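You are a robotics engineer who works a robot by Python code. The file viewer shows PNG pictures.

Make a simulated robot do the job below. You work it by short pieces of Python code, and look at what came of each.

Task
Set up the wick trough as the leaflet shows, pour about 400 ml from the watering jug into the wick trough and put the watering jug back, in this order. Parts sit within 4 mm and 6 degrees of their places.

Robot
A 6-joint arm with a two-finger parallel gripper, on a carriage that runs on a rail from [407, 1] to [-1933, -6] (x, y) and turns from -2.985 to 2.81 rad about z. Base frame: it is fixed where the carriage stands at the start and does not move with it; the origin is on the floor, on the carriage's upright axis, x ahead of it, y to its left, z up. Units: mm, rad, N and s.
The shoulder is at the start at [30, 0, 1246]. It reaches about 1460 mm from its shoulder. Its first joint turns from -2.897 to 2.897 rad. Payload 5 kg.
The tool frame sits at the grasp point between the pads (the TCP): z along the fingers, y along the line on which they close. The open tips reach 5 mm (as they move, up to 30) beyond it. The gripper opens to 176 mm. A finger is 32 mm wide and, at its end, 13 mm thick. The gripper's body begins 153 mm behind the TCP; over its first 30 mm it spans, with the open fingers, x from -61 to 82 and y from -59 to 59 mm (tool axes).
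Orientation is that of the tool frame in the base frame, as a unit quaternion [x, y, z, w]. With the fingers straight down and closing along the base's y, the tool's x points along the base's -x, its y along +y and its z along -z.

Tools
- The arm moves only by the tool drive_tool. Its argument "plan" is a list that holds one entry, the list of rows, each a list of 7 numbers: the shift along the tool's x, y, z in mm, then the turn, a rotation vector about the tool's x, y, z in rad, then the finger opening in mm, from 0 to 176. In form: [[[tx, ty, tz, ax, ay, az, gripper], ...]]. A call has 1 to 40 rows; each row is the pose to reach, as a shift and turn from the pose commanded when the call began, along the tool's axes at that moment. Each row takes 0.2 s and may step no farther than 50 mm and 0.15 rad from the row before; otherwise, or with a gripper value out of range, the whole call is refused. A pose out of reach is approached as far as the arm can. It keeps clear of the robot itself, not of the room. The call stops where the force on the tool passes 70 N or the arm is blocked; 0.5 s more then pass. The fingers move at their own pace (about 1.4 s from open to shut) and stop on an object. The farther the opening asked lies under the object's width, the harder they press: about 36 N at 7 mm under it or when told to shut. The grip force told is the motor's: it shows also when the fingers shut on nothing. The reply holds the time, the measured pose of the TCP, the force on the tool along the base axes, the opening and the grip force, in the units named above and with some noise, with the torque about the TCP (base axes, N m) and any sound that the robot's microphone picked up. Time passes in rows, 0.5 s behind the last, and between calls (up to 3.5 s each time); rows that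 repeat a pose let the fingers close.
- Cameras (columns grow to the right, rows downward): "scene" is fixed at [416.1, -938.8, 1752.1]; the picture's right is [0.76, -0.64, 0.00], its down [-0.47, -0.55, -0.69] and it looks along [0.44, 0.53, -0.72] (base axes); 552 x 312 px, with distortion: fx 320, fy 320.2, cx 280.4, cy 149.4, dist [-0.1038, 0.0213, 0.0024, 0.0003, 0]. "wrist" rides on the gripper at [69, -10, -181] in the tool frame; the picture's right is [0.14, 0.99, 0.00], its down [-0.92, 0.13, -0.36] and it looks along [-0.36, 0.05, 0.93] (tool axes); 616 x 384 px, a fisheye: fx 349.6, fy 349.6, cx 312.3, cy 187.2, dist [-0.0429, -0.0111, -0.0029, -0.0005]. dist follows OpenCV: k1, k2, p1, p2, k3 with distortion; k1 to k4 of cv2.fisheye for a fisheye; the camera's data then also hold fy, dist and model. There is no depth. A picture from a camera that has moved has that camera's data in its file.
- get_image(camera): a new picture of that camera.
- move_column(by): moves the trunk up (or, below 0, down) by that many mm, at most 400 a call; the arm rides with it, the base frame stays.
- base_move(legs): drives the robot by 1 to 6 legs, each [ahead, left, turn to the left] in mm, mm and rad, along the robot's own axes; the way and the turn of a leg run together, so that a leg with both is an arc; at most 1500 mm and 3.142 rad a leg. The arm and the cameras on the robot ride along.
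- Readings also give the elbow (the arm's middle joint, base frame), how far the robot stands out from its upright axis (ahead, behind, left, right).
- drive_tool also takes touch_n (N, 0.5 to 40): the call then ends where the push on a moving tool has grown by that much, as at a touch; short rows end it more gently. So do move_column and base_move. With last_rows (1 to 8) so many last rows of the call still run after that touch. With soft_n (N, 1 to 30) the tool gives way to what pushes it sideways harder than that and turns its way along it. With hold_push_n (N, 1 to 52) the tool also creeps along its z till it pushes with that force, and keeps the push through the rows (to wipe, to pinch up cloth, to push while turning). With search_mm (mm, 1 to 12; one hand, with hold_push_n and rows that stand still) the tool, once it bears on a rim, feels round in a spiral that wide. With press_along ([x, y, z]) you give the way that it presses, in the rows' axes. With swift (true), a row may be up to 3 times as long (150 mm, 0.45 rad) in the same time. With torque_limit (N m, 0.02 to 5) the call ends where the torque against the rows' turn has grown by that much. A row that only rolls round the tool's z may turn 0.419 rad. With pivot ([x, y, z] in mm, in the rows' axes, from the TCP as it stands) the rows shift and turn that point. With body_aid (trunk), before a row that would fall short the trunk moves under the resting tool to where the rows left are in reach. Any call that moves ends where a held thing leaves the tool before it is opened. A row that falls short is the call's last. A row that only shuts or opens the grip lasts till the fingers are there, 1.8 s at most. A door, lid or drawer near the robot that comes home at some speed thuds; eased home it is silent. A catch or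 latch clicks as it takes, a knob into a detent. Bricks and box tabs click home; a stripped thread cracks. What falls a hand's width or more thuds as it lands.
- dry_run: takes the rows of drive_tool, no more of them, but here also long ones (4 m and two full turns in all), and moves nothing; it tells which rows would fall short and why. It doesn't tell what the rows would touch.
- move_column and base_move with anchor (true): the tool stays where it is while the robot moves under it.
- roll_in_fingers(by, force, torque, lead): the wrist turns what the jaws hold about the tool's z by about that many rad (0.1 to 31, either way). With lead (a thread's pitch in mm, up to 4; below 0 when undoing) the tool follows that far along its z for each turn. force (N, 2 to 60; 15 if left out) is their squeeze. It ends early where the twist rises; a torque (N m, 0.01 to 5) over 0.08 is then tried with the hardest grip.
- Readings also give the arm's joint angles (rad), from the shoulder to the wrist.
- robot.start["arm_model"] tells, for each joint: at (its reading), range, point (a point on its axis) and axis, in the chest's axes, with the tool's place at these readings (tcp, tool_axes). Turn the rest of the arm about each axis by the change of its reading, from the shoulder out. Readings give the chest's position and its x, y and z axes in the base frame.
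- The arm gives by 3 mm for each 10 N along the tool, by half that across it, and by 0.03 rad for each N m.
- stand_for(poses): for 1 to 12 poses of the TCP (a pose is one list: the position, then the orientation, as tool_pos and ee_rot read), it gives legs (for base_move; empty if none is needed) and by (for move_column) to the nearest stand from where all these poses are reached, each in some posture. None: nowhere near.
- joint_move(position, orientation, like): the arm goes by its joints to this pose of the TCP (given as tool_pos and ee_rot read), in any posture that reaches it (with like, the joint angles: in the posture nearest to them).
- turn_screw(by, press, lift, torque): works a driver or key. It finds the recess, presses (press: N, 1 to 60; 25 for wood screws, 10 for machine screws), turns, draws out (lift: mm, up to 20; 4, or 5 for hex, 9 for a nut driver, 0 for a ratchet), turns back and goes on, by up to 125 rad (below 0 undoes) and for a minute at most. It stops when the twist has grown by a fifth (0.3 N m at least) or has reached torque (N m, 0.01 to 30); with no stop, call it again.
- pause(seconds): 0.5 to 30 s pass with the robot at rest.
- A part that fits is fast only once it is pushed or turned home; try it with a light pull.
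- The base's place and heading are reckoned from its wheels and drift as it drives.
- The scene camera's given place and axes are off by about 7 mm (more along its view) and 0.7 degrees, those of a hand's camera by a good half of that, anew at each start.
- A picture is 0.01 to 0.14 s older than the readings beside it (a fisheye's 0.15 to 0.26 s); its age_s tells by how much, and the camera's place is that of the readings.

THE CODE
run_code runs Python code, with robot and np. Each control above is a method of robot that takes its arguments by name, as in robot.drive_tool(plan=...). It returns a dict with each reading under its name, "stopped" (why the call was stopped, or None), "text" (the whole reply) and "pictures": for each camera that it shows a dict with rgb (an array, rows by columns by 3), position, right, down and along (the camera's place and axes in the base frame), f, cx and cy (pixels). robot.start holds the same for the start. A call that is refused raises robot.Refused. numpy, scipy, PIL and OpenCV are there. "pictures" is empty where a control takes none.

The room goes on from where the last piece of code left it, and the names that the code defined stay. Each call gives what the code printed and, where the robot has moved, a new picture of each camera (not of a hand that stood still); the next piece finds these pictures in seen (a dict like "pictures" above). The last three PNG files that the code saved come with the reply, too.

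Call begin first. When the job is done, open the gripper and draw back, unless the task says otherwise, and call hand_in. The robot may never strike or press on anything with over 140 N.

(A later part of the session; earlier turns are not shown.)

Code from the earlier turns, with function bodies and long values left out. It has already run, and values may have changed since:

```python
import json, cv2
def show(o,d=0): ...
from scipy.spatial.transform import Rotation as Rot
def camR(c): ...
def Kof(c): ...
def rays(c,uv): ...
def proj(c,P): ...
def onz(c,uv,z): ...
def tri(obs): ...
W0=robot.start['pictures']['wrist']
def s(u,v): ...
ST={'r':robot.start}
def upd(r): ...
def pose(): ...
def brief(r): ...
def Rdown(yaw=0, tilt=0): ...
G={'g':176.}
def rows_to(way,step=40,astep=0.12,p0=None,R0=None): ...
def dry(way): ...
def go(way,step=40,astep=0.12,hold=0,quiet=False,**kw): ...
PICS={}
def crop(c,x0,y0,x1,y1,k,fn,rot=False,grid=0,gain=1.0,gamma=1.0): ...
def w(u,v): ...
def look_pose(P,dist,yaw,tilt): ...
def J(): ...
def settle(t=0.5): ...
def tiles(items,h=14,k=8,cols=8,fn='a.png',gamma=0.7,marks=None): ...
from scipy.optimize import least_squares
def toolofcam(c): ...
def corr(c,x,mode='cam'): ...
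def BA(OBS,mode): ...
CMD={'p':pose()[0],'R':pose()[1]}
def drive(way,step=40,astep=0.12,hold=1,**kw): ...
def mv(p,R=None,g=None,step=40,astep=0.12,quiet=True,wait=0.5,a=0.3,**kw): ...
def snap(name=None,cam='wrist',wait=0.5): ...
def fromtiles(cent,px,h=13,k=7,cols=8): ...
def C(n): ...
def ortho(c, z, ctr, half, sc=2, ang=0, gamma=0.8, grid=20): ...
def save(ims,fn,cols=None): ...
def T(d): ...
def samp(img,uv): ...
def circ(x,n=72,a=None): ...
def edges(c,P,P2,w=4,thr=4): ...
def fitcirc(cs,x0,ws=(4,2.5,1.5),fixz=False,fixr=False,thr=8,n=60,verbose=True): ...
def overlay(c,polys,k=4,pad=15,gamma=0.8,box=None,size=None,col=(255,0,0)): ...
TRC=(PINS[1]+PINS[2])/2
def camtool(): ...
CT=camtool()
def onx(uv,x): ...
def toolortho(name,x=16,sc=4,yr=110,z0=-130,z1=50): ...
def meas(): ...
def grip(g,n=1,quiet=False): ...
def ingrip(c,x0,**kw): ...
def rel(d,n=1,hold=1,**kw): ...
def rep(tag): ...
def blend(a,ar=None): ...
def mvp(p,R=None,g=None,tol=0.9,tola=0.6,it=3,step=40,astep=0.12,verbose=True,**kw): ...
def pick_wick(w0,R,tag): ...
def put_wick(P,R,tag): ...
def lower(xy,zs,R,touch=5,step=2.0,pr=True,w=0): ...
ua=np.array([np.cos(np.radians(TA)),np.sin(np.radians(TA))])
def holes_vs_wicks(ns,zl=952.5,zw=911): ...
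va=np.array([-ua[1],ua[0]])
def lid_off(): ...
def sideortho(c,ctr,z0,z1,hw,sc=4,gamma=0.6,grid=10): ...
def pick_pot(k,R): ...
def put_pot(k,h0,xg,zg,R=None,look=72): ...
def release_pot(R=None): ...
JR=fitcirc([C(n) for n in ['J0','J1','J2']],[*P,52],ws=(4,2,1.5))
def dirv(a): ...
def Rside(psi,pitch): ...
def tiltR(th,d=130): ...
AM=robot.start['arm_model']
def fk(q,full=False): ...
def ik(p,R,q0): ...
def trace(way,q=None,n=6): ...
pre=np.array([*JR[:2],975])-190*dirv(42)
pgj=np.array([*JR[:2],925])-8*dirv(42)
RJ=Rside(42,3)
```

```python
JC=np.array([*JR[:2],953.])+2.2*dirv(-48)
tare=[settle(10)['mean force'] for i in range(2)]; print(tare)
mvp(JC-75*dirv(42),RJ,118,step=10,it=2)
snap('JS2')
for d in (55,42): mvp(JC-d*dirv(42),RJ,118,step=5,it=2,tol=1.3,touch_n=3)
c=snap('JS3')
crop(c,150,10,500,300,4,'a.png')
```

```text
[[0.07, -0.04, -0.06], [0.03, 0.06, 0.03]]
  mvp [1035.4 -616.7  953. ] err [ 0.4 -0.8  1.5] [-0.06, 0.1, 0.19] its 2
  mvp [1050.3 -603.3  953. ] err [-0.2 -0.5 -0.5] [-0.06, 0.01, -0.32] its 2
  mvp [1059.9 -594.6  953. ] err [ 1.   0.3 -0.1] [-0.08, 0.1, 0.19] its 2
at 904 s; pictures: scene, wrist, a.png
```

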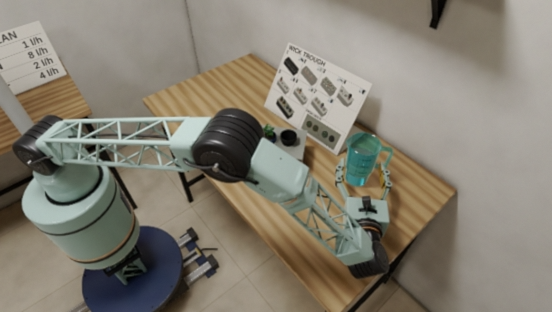

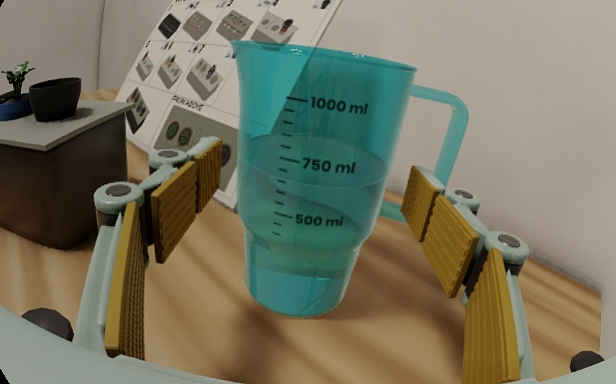

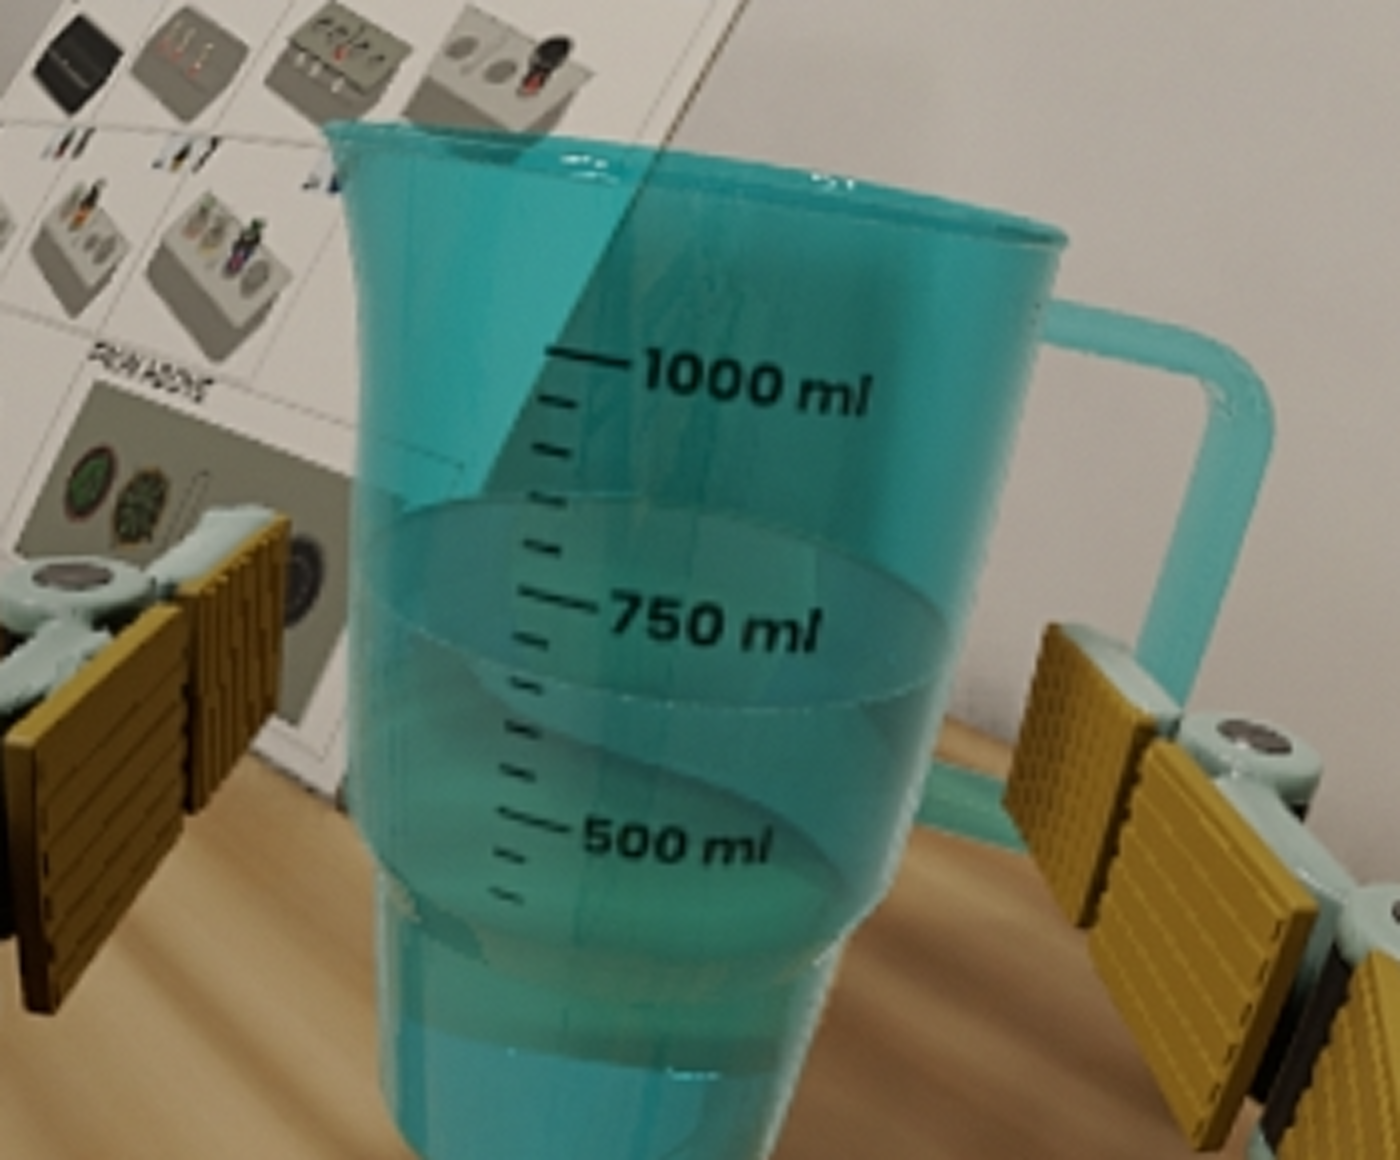

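```python
for d in (32,24,16,8):
    r=mvp(JC-d*dirv(42),RJ,118,step=3,it=2,tol=1.5,touch_n=2.5)
    if r['stopped']: break
c=snap('JS4'); print(settle(2)['mean force'])
def jugmodel(ctr,R=None,d=132):
    prof=[(850,38),(900,42.5),(912,48),(955,50),(1028.4,54.2)]
    return [circ([*ctr[:2],z,r_],40) for z,r_ in prof]+[np.array([[*(ctr[:2]+62*dirv(d)[:2]),1028.4]])]
save([overlay(C(c),jugmodel(JC),box=(140,0,520,384),k=3,gamma=1)],'a.png')
```

```text
mvp [1067.4 -587.9  953. ] err [-0.1  0.2 -0.6] [-0.05, 0.05, 0.18] its 2
  mvp [1073.3 -582.5  953. ] err [-0.3 -0.2  1.2] [0.12, -0.14, -0.08] its 1
  mvp [1079.3 -577.2  953. ] err [-1.4 -0.2 -0. ] [0.15, -0.16, -0.1] its 1
  mvp [1085.2 -571.8  953. ] err [1.5 0.5 1.5] [0.2, -0.16, 0.0] its 2
[-0.12, -0.06, -0.02]
at 915 s; pictures: scene, wrist, a.png
```

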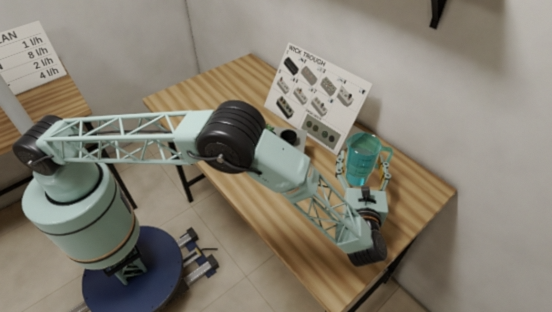

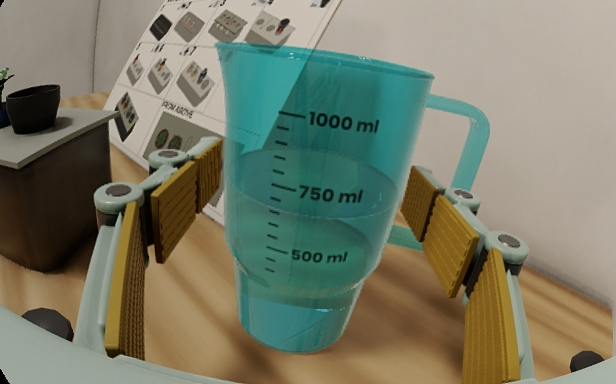

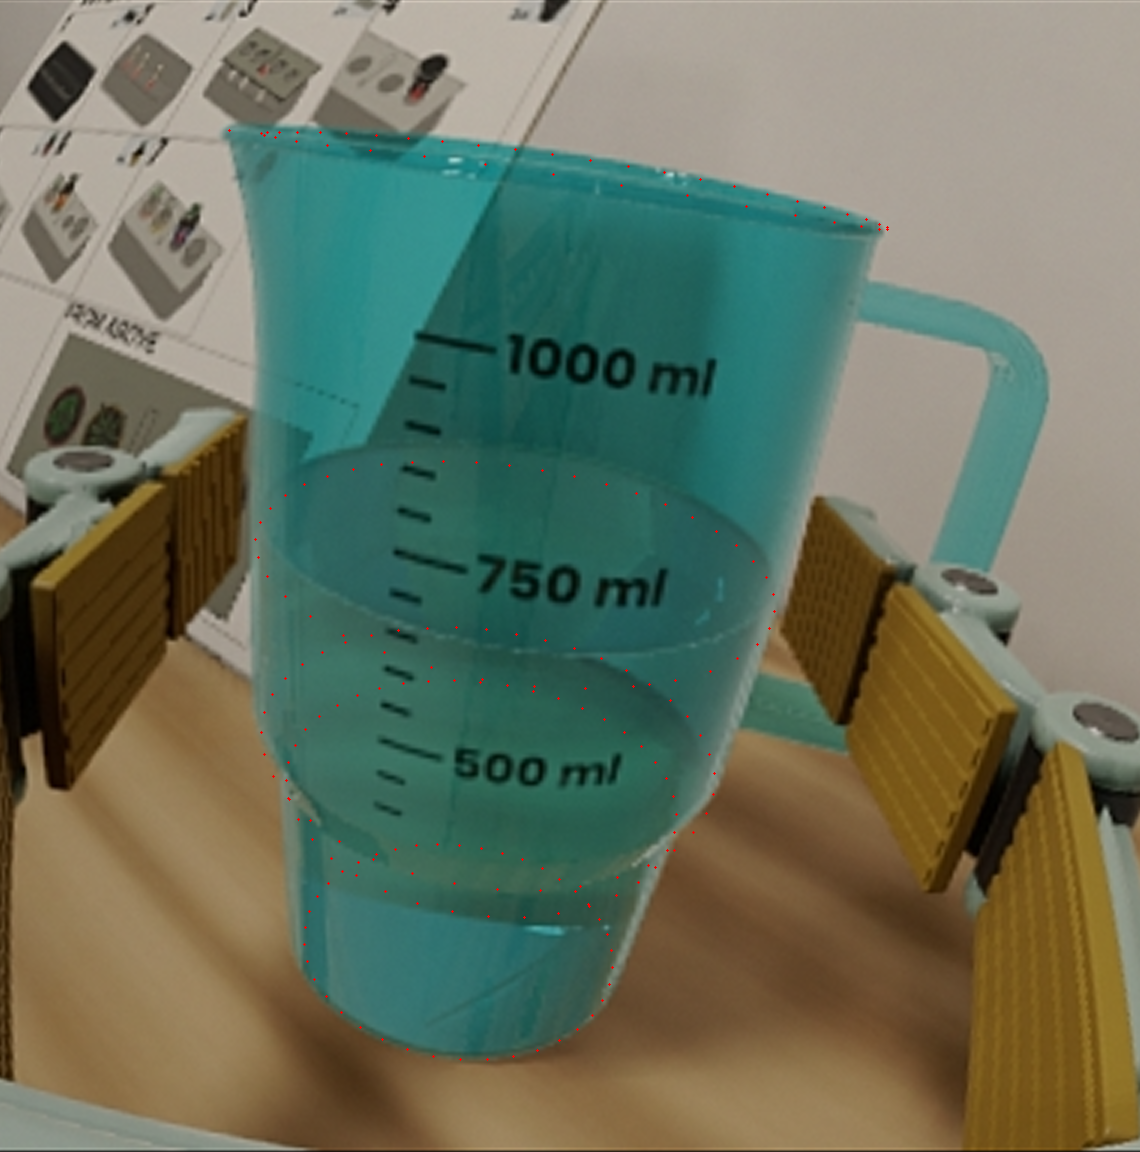

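```python
grip(107,quiet=True); grip(88)
pG,RG,c=meas(); PICS['JG0']=c; CMDG=(CMD['p'].copy(),CMD['R'])
print(pG,RG.as_quat().round(4).tolist())
mv(CMD['p']+[0,0,18],step=2,a=0,quiet=False)
settle(2); Wt0=[settle(10)['mean force'] for i in range(3)]; print(Wt0,ST['r']['ft_torque'])
c=snap('JG1')
JT=[RG.inv().apply(P-pG) for P in jugmodel(JC-0.5*dirv(-48))]
def ctl(c): d=dict(CT); d['rgb']=c['rgb']; return d
save([overlay(ctl(PICS[n]),JT,box=(190,20,500,384),k=2.3,gamma=1) for n in ['JG0','JG1']],'a.png')
```

```text
t 917.6 pos [1086.8, -571.8, 955.4] q [0.676, 0.26, 0.644, -0.247] F [0.4, 0.3, -0.1] T [-0.07, -0.07, -0.02] open 101.3 g 35.3 stop None
   > mean force: [-0.11, 0.34, 0.72]
[1086.6 -571.3  954.6] [0.6757, 0.2597, 0.6441, -0.2474]
t 919.9 pos [1086.5, -571.3, 970.6] q [0.677, 0.259, 0.644, -0.247] F [-0.1, -0.4, -7.7] T [-0.08, 0.09, 0.01] open 101.3 g 35.9 stop None
   > joints allow a turn about the tool's z of: [2.269, -3.665]
  at [1086.5 -571.3  970.5] err [ 0.   0.1 -1.8] [ 0.   0.1 -0.2] J [0.969, 1.187, 0.0, 1.222, 1.443, 1.616, 0.726]
[[-0.01, 0.04, -7.22], [-0.14, 0.0, -7.25], [0.05, 0.08, -7.13]] [-0.05, 0.07, 0.01]
at 953 s; pictures: scene, wrist, a.png
```

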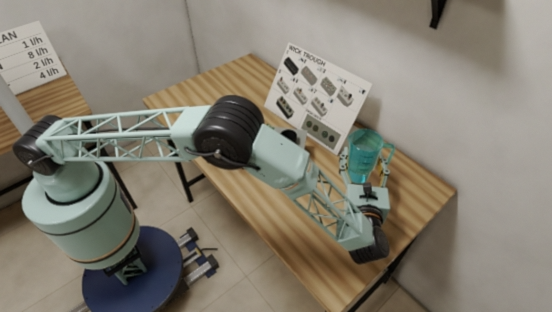

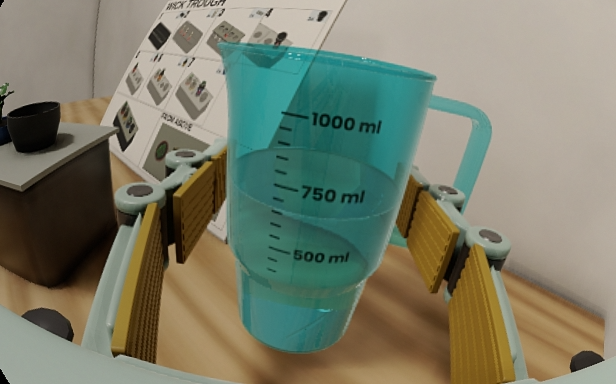

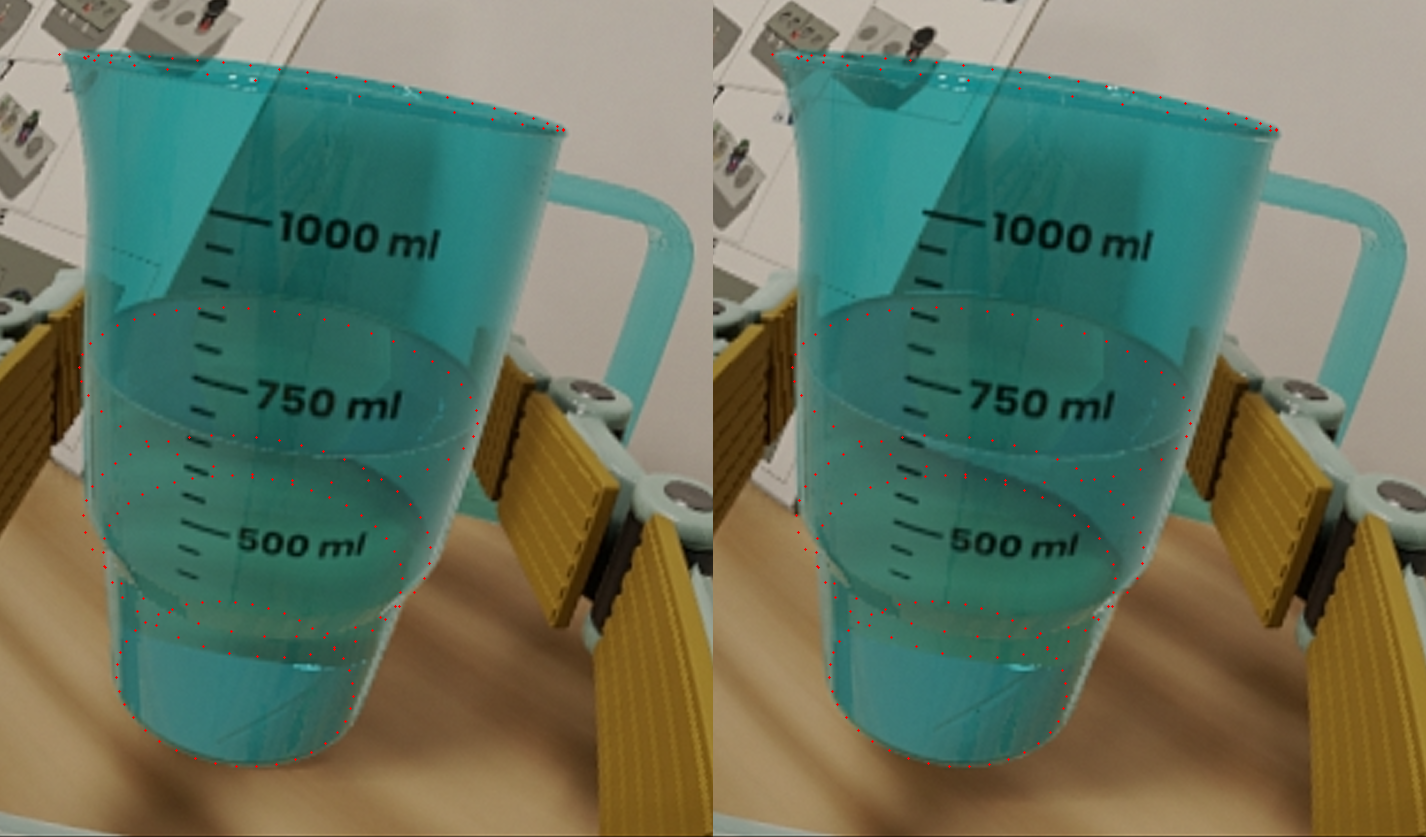

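```python
LIP=JT[-1][0]+[0,0.8,0]; print('lip in tool',LIP)
# inner volume model
zs=np.arange(852.5,1028,1.0); rin=np.interp(zs,[850,900,912,955,1028.4],[38,42.5,48,50,54])-1.6
print('V(z)',[(z,round((np.pi*rin**2)[zs<z].sum()/1000)) for z in (930,957,958,1003)])
def Vleft(th,head=0):
    t=np.radians(th); # wet where (z-1028)*cos - (x-61)*sin < head
    x0=61+((zs-1028)*np.cos(t)-head)/np.sin(t); a=np.clip(x0/rin,-1,1)
    return (rin**2*(np.arccos(a)-a*np.sqrt(1-a*a))).sum()/1000
print([(th,round(Vleft(th))) for th in range(44,82,2)])
# collision points in tool axes
pts=[]
for z,r_ in zip(np.arange(850,1029,4.),np.interp(np.arange(850,1029,4.),[850,900,912,955,1028.4],[38,42.5,48,50.5,54.2])):
    pts.append(RG.inv().apply(circ([*JC[:2],z,r_],36)-pG))
for z,r_ in [(1028,62),(1020,57.5),(1010,54.5),(1000,53)]: pts.append(RG.inv().apply(np.array([[*(JC[:2]+r_*dirv(132)[:2]),z]])-pG))
JP=np.vstack(pts)
fp=[[x,y,z] for x in (-17,0,17) for y in (-51,-64) for z in np.arange(-15,26,5)]
for zc in (-18,-70): fp+=[[x,-70.3+10.5*np.cos(a),zc+10.5*np.sin(a)] for x in (-18,-9,0,9,18) for a in np.linspace(0,6.28,16)]
fp+=[[x,-74,z] for x in (-16,0,16) for z in np.arange(-70,-18,5)]+[[x,y,z] for x in (-17,0,17) for y,z in zip(np.linspace(-80,-50,12),np.linspace(-75,-160,12))]
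fp+=[[x,y,z] for x in (-61,0,100) for y in (-70,0,70) for z in (-150,-200,-260)]
FP=np.array(fp,float)
FUC=np.array([952.4,-346.0,990.5])
def clear(p,R):
    out=[]
    for PP in (JP,FP):
        P=p+R.apply(PP); u=(P[:,:2]-TRC[:2])@ua; v=(P[:,:2]-TRC[:2])@va
        dl=np.linalg.norm(np.maximum(np.c_[abs(u)-185.5,abs(v)-74,P[:,2]-955],0),axis=1).min()
        df=np.linalg.norm(np.maximum(np.c_[np.linalg.norm(P[:,:2]-FUC[:2],axis=1)-30,P[:,2]-991],0),axis=1).min()
        out+=[dl,df]
    return np.array(out)
DP=132
def pourpose(th,b,h):
    R=tiltR(th,DP)*RG; lip=FUC-b*dirv(DP)+[0,0,h]
    return lip-R.apply(LIP),R
for th in (0,10,20,30,40,45,48,52,56,60,65,70,75,80):
    for b in (12,):
        for h in range(8,200):
            cl=clear(*pourpose(th,b,h))
            if cl.min()>=7: break
        print(th,b,h,cl)
```

```text
lip in tool [ 74.  -62.3   3.1]
V(z) [(930, 422), (957, 617), (958, 624), (1003, 975)]
[(44, 717), (46, 686), (48, 653), (50, 618), (52, 582), (54, 544), (56, 504), (58, 461), (60, 415), (62, 366), (64, 315), (66, 266), (68, 218), (70, 172), (72, 130), (74, 92), (76, 59), (78, 31), (80, 10)]
0 12 183 [ 40.1   7.1 124.9  90.5]
10 12 139 [ 7.1 26.5 81.7 45.7]
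20 12 98 [21.1 29.1 41.7  7.2]
30 12 70 [24.9 30.2 17.5  7.4]
40 12 53 [32.9 30.1  7.   9.1]
45 12 47 [36.7 30.   7.  13.2]
48 12 40 [36.  26.8  7.3 15.6]
52 12 32 [35.2 23.   7.1 18.7]
56 12 27 [36.3 20.6  7.4 21.7]
60 12 20 [35.1 16.6  7.6 24.5]
65 12 15 [36.3 13.4  7.7 27.8]
70 12 8 [35.   7.1  7.5 30.9]
75 12 8 [40.   7.1 11.7 33.6]
80 12 8 [43.1  7.1 16.5 35.9]
at 953 s; pictures: none, as the robot has not moved
```

```python
def hof(th): return float(np.interp(th,[0,10,20,30,40,44,48,52,56,60,65,70,80],[200,155,112,80,58,50,42,35,29,23,19,17,16]))
way=[pourpose(0,200,100),pourpose(10,150,120),pourpose(20,70,115),pourpose(30,12,88)]
pp_,Rp_=CMD['p'],CMD['R']
for p,R in way:
    cl=np.array([clear(pp_+(p-pp_)*f,Rp_*Rot.from_rotvec((Rp_.inv()*R).as_rotvec()*f)) for f in np.linspace(0,1,8)]).min(0)
    P=p+R.apply(JP); m=P[:,1]>-460
    print(p,cl,'leaflet',(1105+0.55*(P[m,2]-850)-P[m,0]).min() if m.any() else None); pp_,Rp_=p,R
q=trace(way+[pourpose(th,12,hof(th)) for th in (45,55,70)])
for p,R in way: mv(p,R,step=6,astep=0.025,a=0.5)
mvp(*pourpose(30,12,80),step=3,astep=0.02,it=2,tol=1.3)
c=snap('P30'); print(settle(5)['mean force'])
def lipnow():
    pm,Rmm,c=meas(); L=pm+Rmm.apply(LIP)-FUC
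    up=(Rmm*RG.inv()).apply([0,0,1]); th=np.degrees(np.arctan2(up@dirv(DP),up[2]))
    return th,-L@dirv(DP),L@dirv(DP-90),L[2]
print('th,b,lat,h',np.round(lipnow(),1))
save([overlay(C(c),[circ([*FUC,29.5],40)],box=(0,0,616,384),k=2,gamma=1),overlay(ctl(c),JT,box=(0,0,616,384),k=2,gamma=1)],'a.png',1)
```

```text
[1123.  -545.3 1016.7] [148.9 178.2 119.8 153.4] leaflet None
[1097.5 -517.  1048.7] [131.3 151.3 108.9 122.6] leaflet 112.45866086509272
[1050.4 -464.7 1057.5] [78.1 89.  63.9 61.5] leaflet 60.43225504928296
[1016.3 -426.8 1045.7] [37.1 40.  35.5 15.4] leaflet 76.28057706084655
[0.92, 1.14, 0.0, 1.23, 1.48, 1.59, 0.77] e 0.0 elbow [ 656.7 -481.5 1337.8] wrist [ 876.  -768.1 1032.7]
[0.92, 1.05, 0.0, 1.38, 1.48, 1.58, 0.54] e 0.0 elbow [ 641.4 -464.9 1389.9] wrist [ 848.6 -737.7 1064.4]
[0.93, 0.96, 0.0, 1.59, 1.48, 1.57, 0.23] e 0.0 elbow [ 621.8 -445.7 1440.2] wrist [ 799.7 -683.3 1072.6]
[0.94, 0.93, 0.0, 1.74, 1.49, 1.57, -0.05] e 0.0 elbow [ 612.6 -438.9 1457.8] wrist [ 763.9 -643.6 1059.7]
[0.94, 0.96, 0.0, 1.73, 1.5, 1.57, -0.33] e 0.0 elbow [ 617.8 -445.7 1444. ] wrist [ 765.3 -645.1 1041.8]
[0.94, 0.96, 0.0, 1.73, 1.51, 1.57, -0.51] e 0.0 elbow [ 618.2 -446.4 1442.8] wrist [ 764.  -643.7 1039.1]
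[0.94, 0.94, 0.0, 1.75, 1.52, 1.58, -0.78] e 0.0 elbow [ 614.6 -442.4 1451.5] wrist [ 759.  -638.1 1046.5]
  at [1120.7 -546.9 1014. ] err [-2.3 -1.6 -2.7] [-0.   0.2 -0.1] J [0.923, 1.136, 0.0, 1.237, 1.478, 1.59, 0.764]
  mvp [1016.3 -426.8 1037.7] err [ 0.2 -0.  -0.6] [0.05, 0.01, 0.08] its 1
[-0.01, 0.14, -7.18]
th,b,lat,h [30.  12.2  0.  79.3]
at 972 s; pictures: scene, wrist, a.png
```

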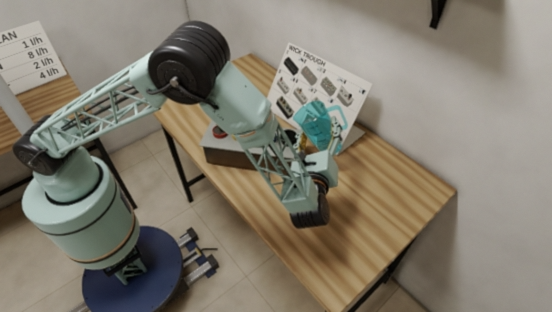

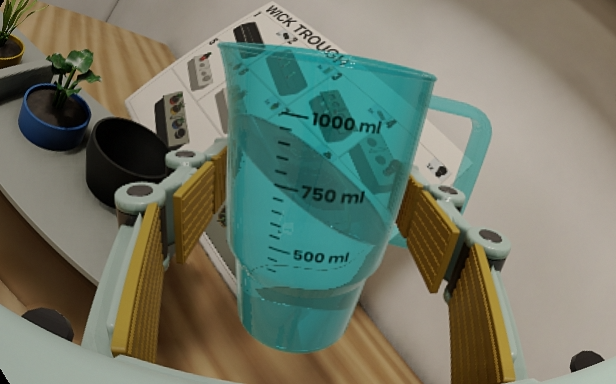

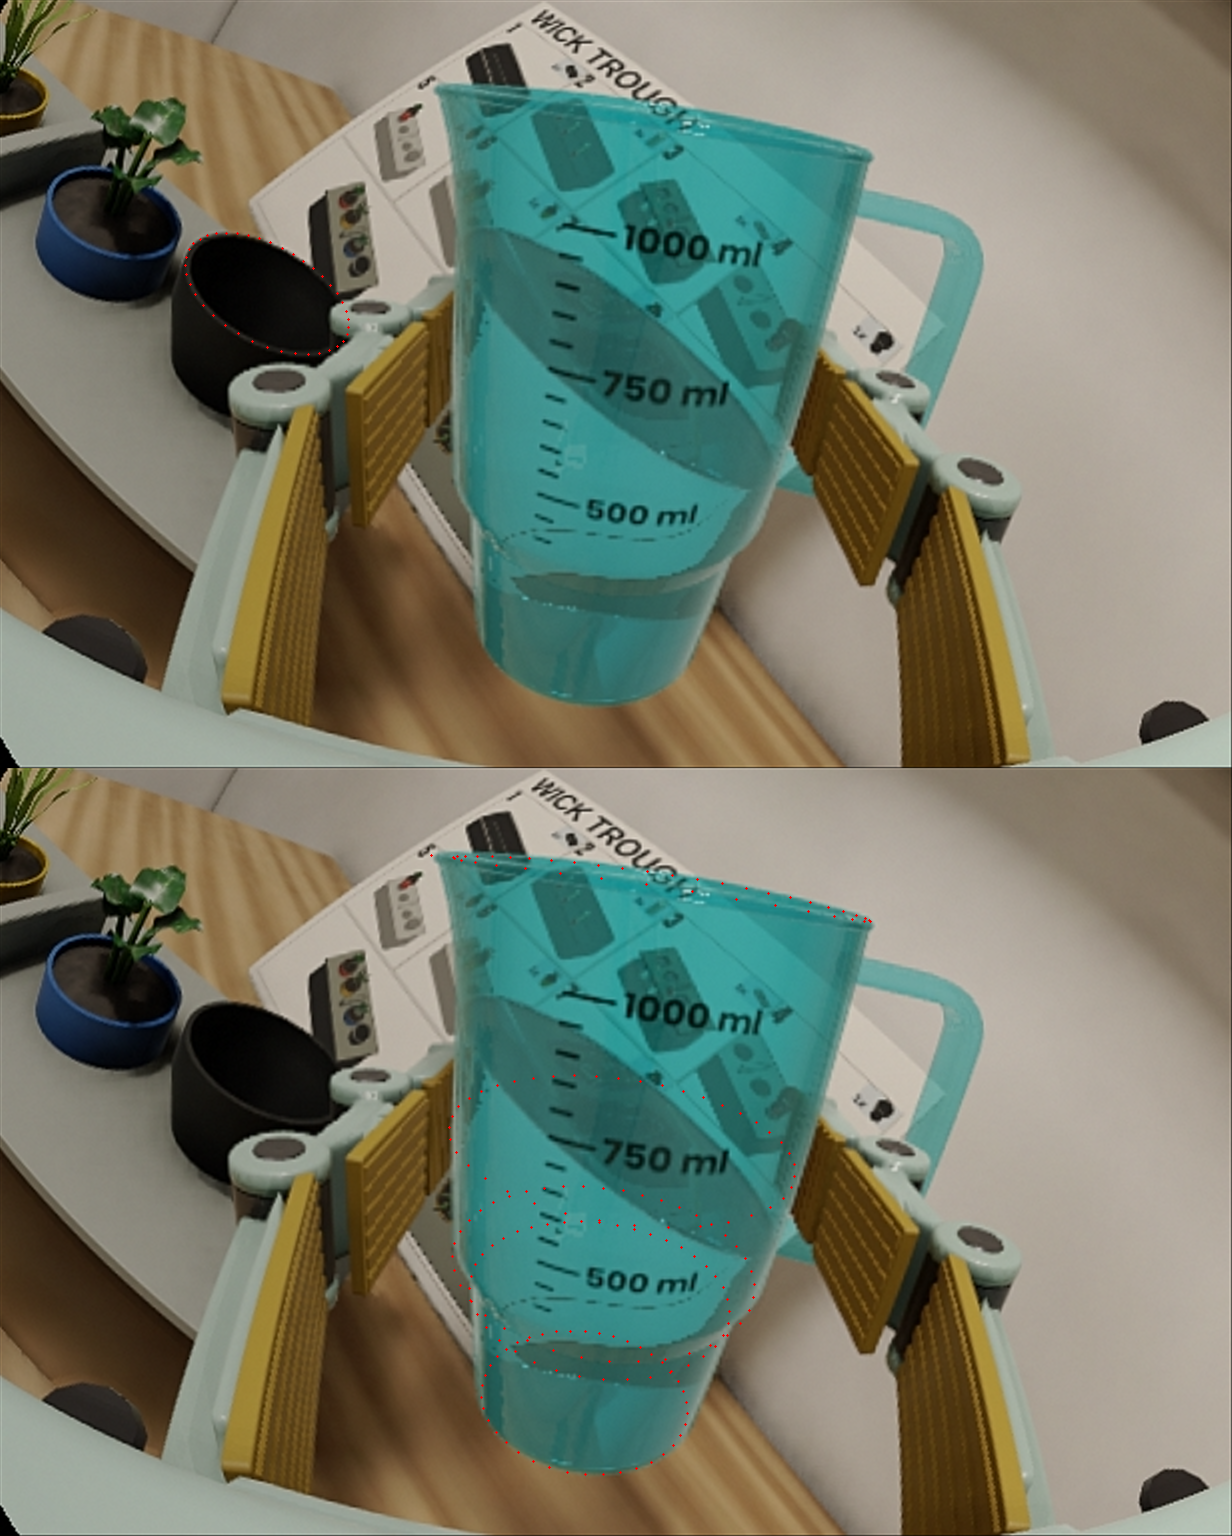

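```python
def tilt_to(th,b=12,dh=0,astep=0.008,touch=None,wait=1.0,weigh=0,tag=None,corr_=True):
    p,R=pourpose(th,b,hof(th)+dh)
    kw={'touch_n':touch} if touch else {}
    r=drive([(p,R,G['g'])],step=2.5,astep=astep,hold=0,**kw)
    if tag: PICS[tag+'a']=snap(None,wait=0)
    settle(wait); pm,Rmm,c=meas()
    if corr_ and not r['stopped']:
        CMD['p']=CMD['p']+0.7*(pm-CMD['p']); CMD['R']=CMD['R']*Rot.from_rotvec(0.25*(CMD['R'].inv()*Rmm).as_rotvec())
    mf=settle(weigh)['mean force'] if weigh else ST['r']['mean force']
    ln=lipnow()
    extra=[l for l in (r['text']+'\n'+ST['r']['text']).split('\n') if 'sound' in l or 'heard' in l]
    print('th %.1f b %.1f lat %.1f h %.1f'%ln,'clear',clear(pm,Rmm).min().round(1),'F',mf,'out ml %.0f'%((7.20+mf[2])/9.81*1000),extra)
    if tag: snap(tag,wait=0)
    return r
for th in (35,39,42,45): r=tilt_to(th,touch=4,weigh=2,tag='P%d'%th)
print([settle(10)['mean force'] for i in range(2)])
crop(PICS['P45'],90,0,400,230,4,'a.png')
```

```text
th 34.9 b 12.8 lat 1.7 h 68.8 clear 11.4 F [0.23, -0.02, -7.26] out ml -6 []
th 38.9 b 11.2 lat 0.3 h 60.8 clear 10.1 F [0.03, 0.19, -7.03] out ml 17 []
th 42.2 b 12.7 lat -0.7 h 52.0 clear 7.9 F [-0.12, 0.11, -7.18] out ml 2 []
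th 45.0 b 12.1 lat -0.5 h 49.7 clear 9.3 F [0.09, -0.14, -7.26] out ml -6 []
[[0.04, -0.03, -7.14], [-0.04, 0.08, -7.14]]
at 1013 s; pictures: scene, wrist, a.png
```

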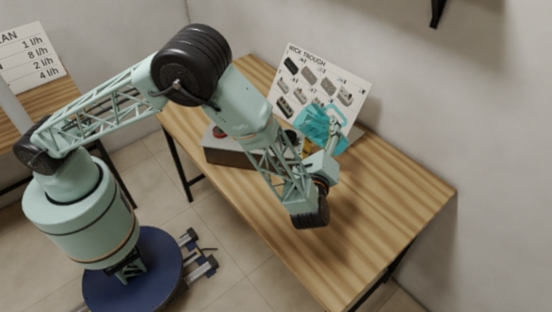

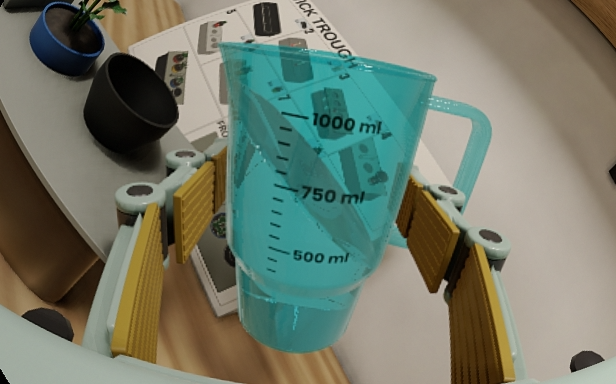

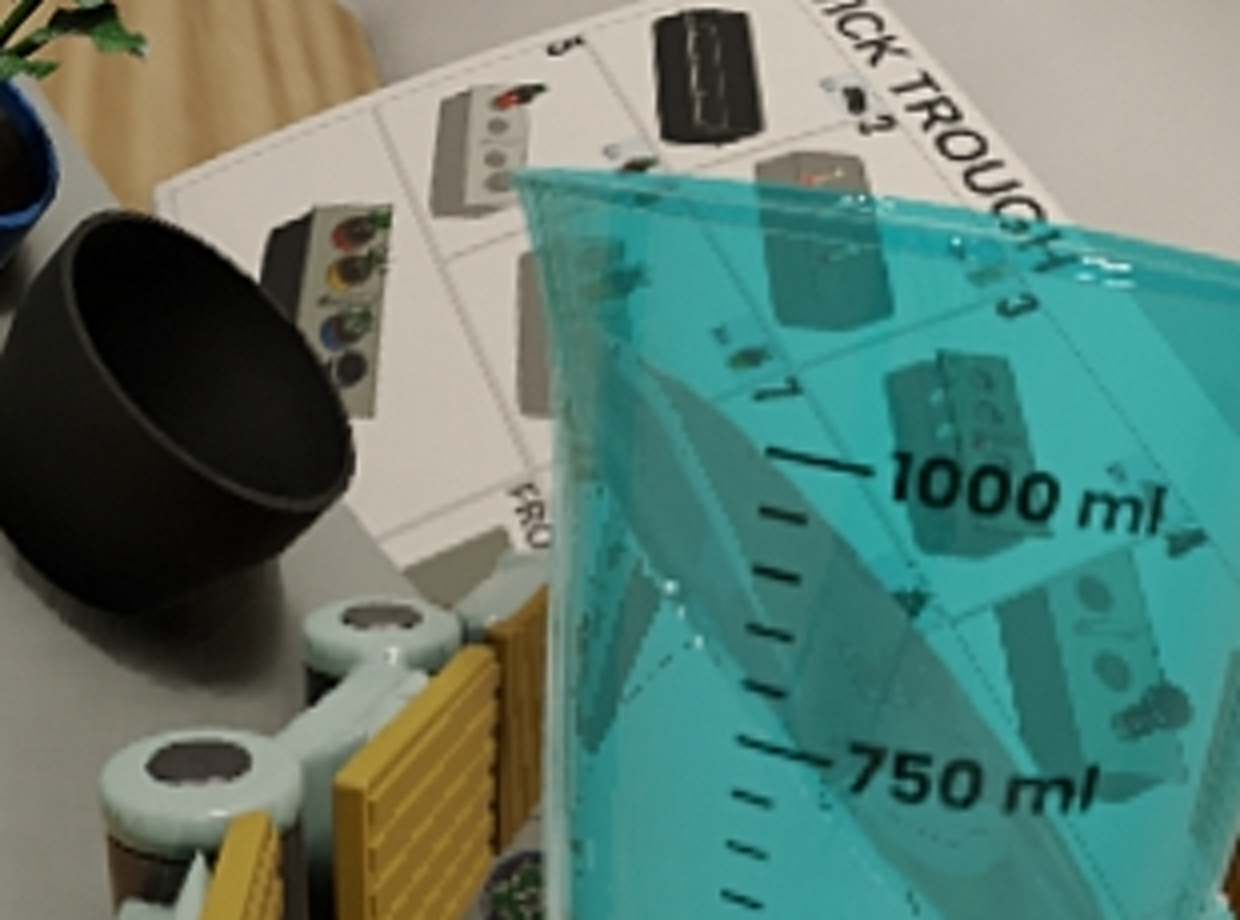

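```python
tilt_to(47.5,b=11,touch=4,weigh=1,tag='P47')
p,R=pourpose(52,11,hof(52))
r=drive([(p,R,G['g'])],step=2.5,astep=0.012,hold=0); brief(r)
S=[snap(None,wait=0)]
for i in range(2): 
    r=settle(0.5); brief(r); S.append(snap(None,wait=0))
print(np.round(lipnow(),1))
tilt_to(48,b=11,astep=0.03,weigh=5)
save([cv2.resize(c['rgb'][0:170,90:300],None,fx=3.2,fy=3.2,interpolation=cv2.INTER_CUBIC) for c in [PICS['P47']]+S],'a.png',2)
```

```text
th 47.5 b 9.6 lat -0.8 h 43.3 clear 6.8 F [-0.07, -0.1, -7.12] out ml 8 []
t 1018.1 pos [1021.5, -431.0, 1029.1] q [0.499, 0.515, 0.693, 0.074] F [-0.7, 0.2, -6.2] T [0.06, 0.11, 0.02] open 101.3 g 35.7 stop None
   > joints allow a turn about the tool's z of: [3.316, -2.443]
t 1018.7 pos [1021.3, -431.2, 1029.1] q [0.499, 0.515, 0.693, 0.074] F [0.5, 0.5, -7.1] T [0.07, 0.15, -0.02] open 101.3 g 35.9 stop None
   > mean force: [0.17, 0.02, -7.38]
t 1019.4 pos [1020.9, -431.3, 1029.4] q [0.498, 0.516, 0.693, 0.075] F [-0.9, -0.6, -7.7] T [0.11, 0.15, 0.0] open 101.3 g 35.5 stop None
   > mean force: [0.22, -0.3, -7.48]
[52.1 12.6  1.  35.3]
th 48.4 b 10.8 lat 0.7 h 41.0 clear 8.3 F [0.01, 0.12, -7.31] out ml -11 []
at 1027 s; pictures: scene, wrist, a.png
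```

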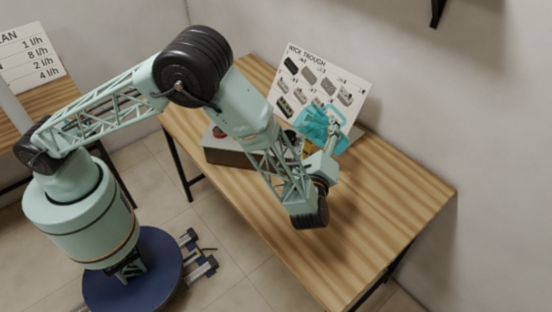

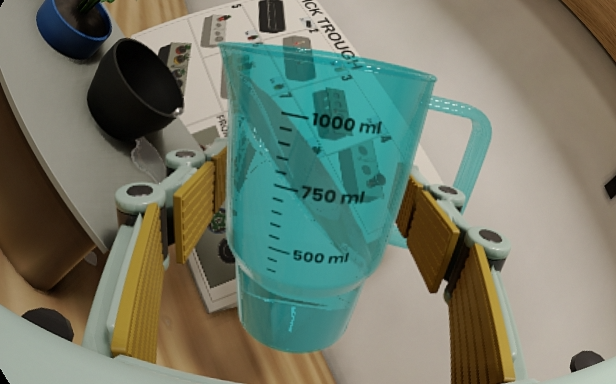

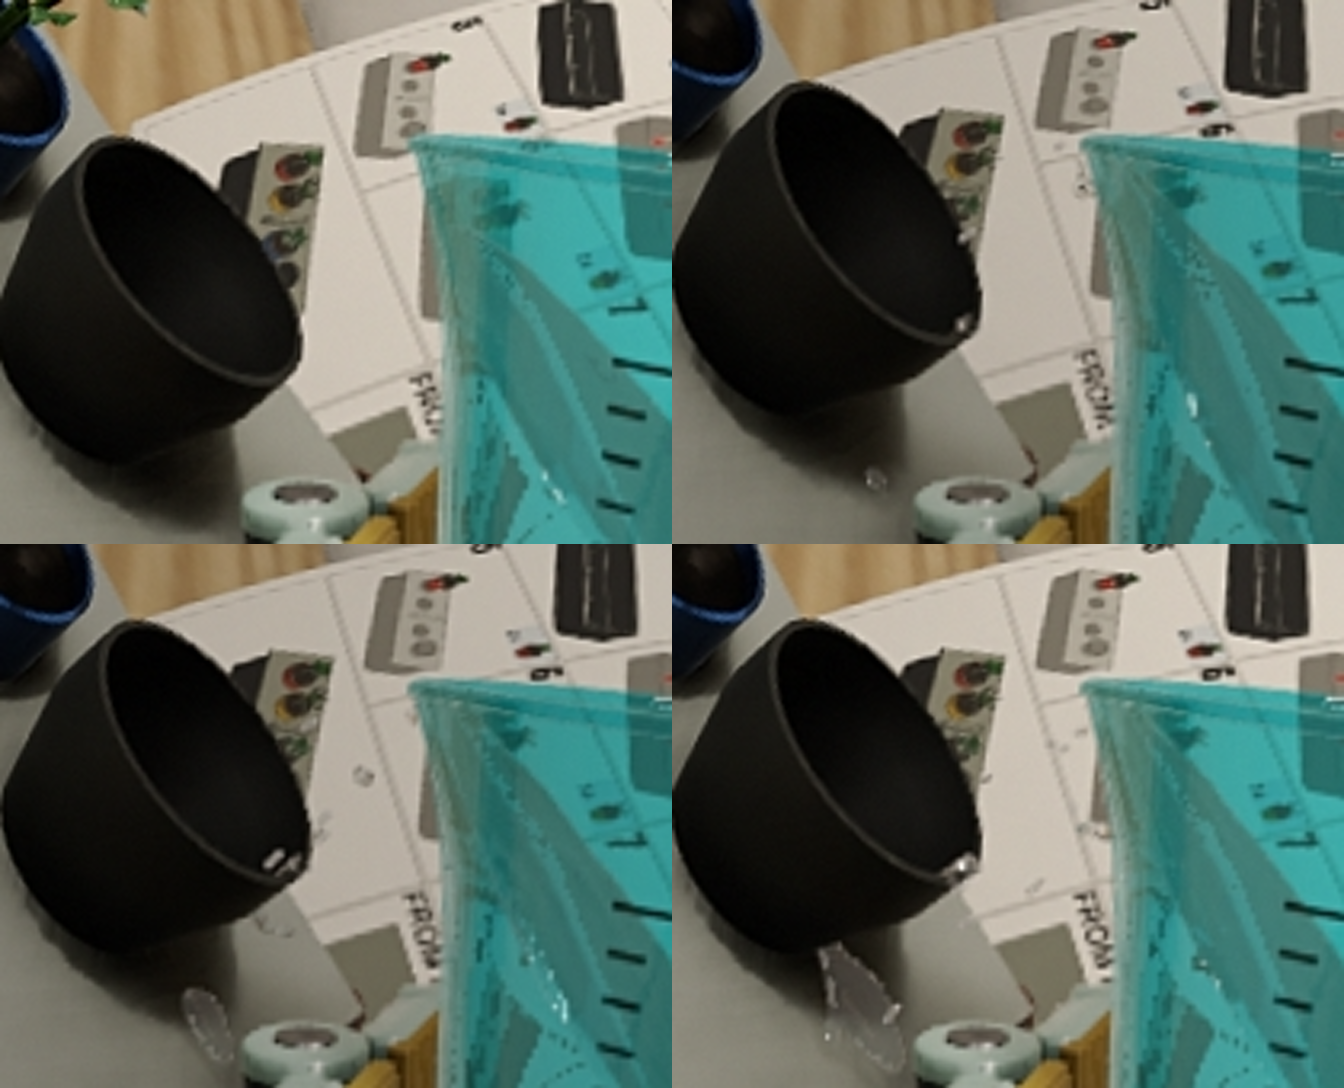

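```python
def pourortho(c,b0=-40,b1=110,z0=-50,z1=70,sc=5,gamma=0.8):
    bs=np.arange(b0,b1+1e-6,1/sc);zz=np.arange(z1,z0-1e-6,-1/sc)
    Z,B=np.meshgrid(zz,bs,indexing='ij')
    P=FUC-B.ravel()[:,None]*dirv(DP)+Z.ravel()[:,None]*np.array([0,0,1.])
    uv=proj(c,P).astype(np.float32).reshape(*Z.shape,2)
    im=cv2.remap(c['rgb'],uv[...,0],uv[...,1],cv2.INTER_CUBIC); im=np.clip((im/255.)**gamma*255,0,255).astype(np.uint8)
    for z in range(z0,z1+1,10):
        cv2.putText(im,str(z),(2,int((z1-z)*sc)+4),0,0.35,(255,0,255),1)
        for b in range(b0,b1+1,10): cv2.circle(im,(int((b-b0)*sc),int((z1-z)*sc)),1 if b else 2,(255,0,255),-1)
    for b in range(b0,b1+1,10): cv2.putText(im,str(b),(int((b-b0)*sc)-6,10),0,0.35,(255,0,255),1)
    return im
c=snap('Pd')
save([pourortho(C(x),b1=90,z0=-60,z1=50,sc=5.5) for x in S+[c]],'a.png',2)
crop(c,40,60,260,330,5,'b.png',grid=20)
print(onz(C(c),[(133,143),(165,178),(135,165),(160,150)],954)-FUC, onz(C(c),[(90,257)],850)-FUC)
print([settle(10)['mean force'] for i in range(3)])
```

```text
[[ 14.3 -18.7 -36.5]
 [ 37.9 -37.8 -36.5]
 [ 12.8 -35.6 -36.5]
 [ 39.6 -15.  -36.5]] [[  39.6  -46.8 -140.5]]
[[-0.01, -0.05, -7.17], [0.08, 0.03, -7.15], [-0.02, -0.01, -7.22]]
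at 1057 s; pictures: scene, wrist, a.png, b.png
```

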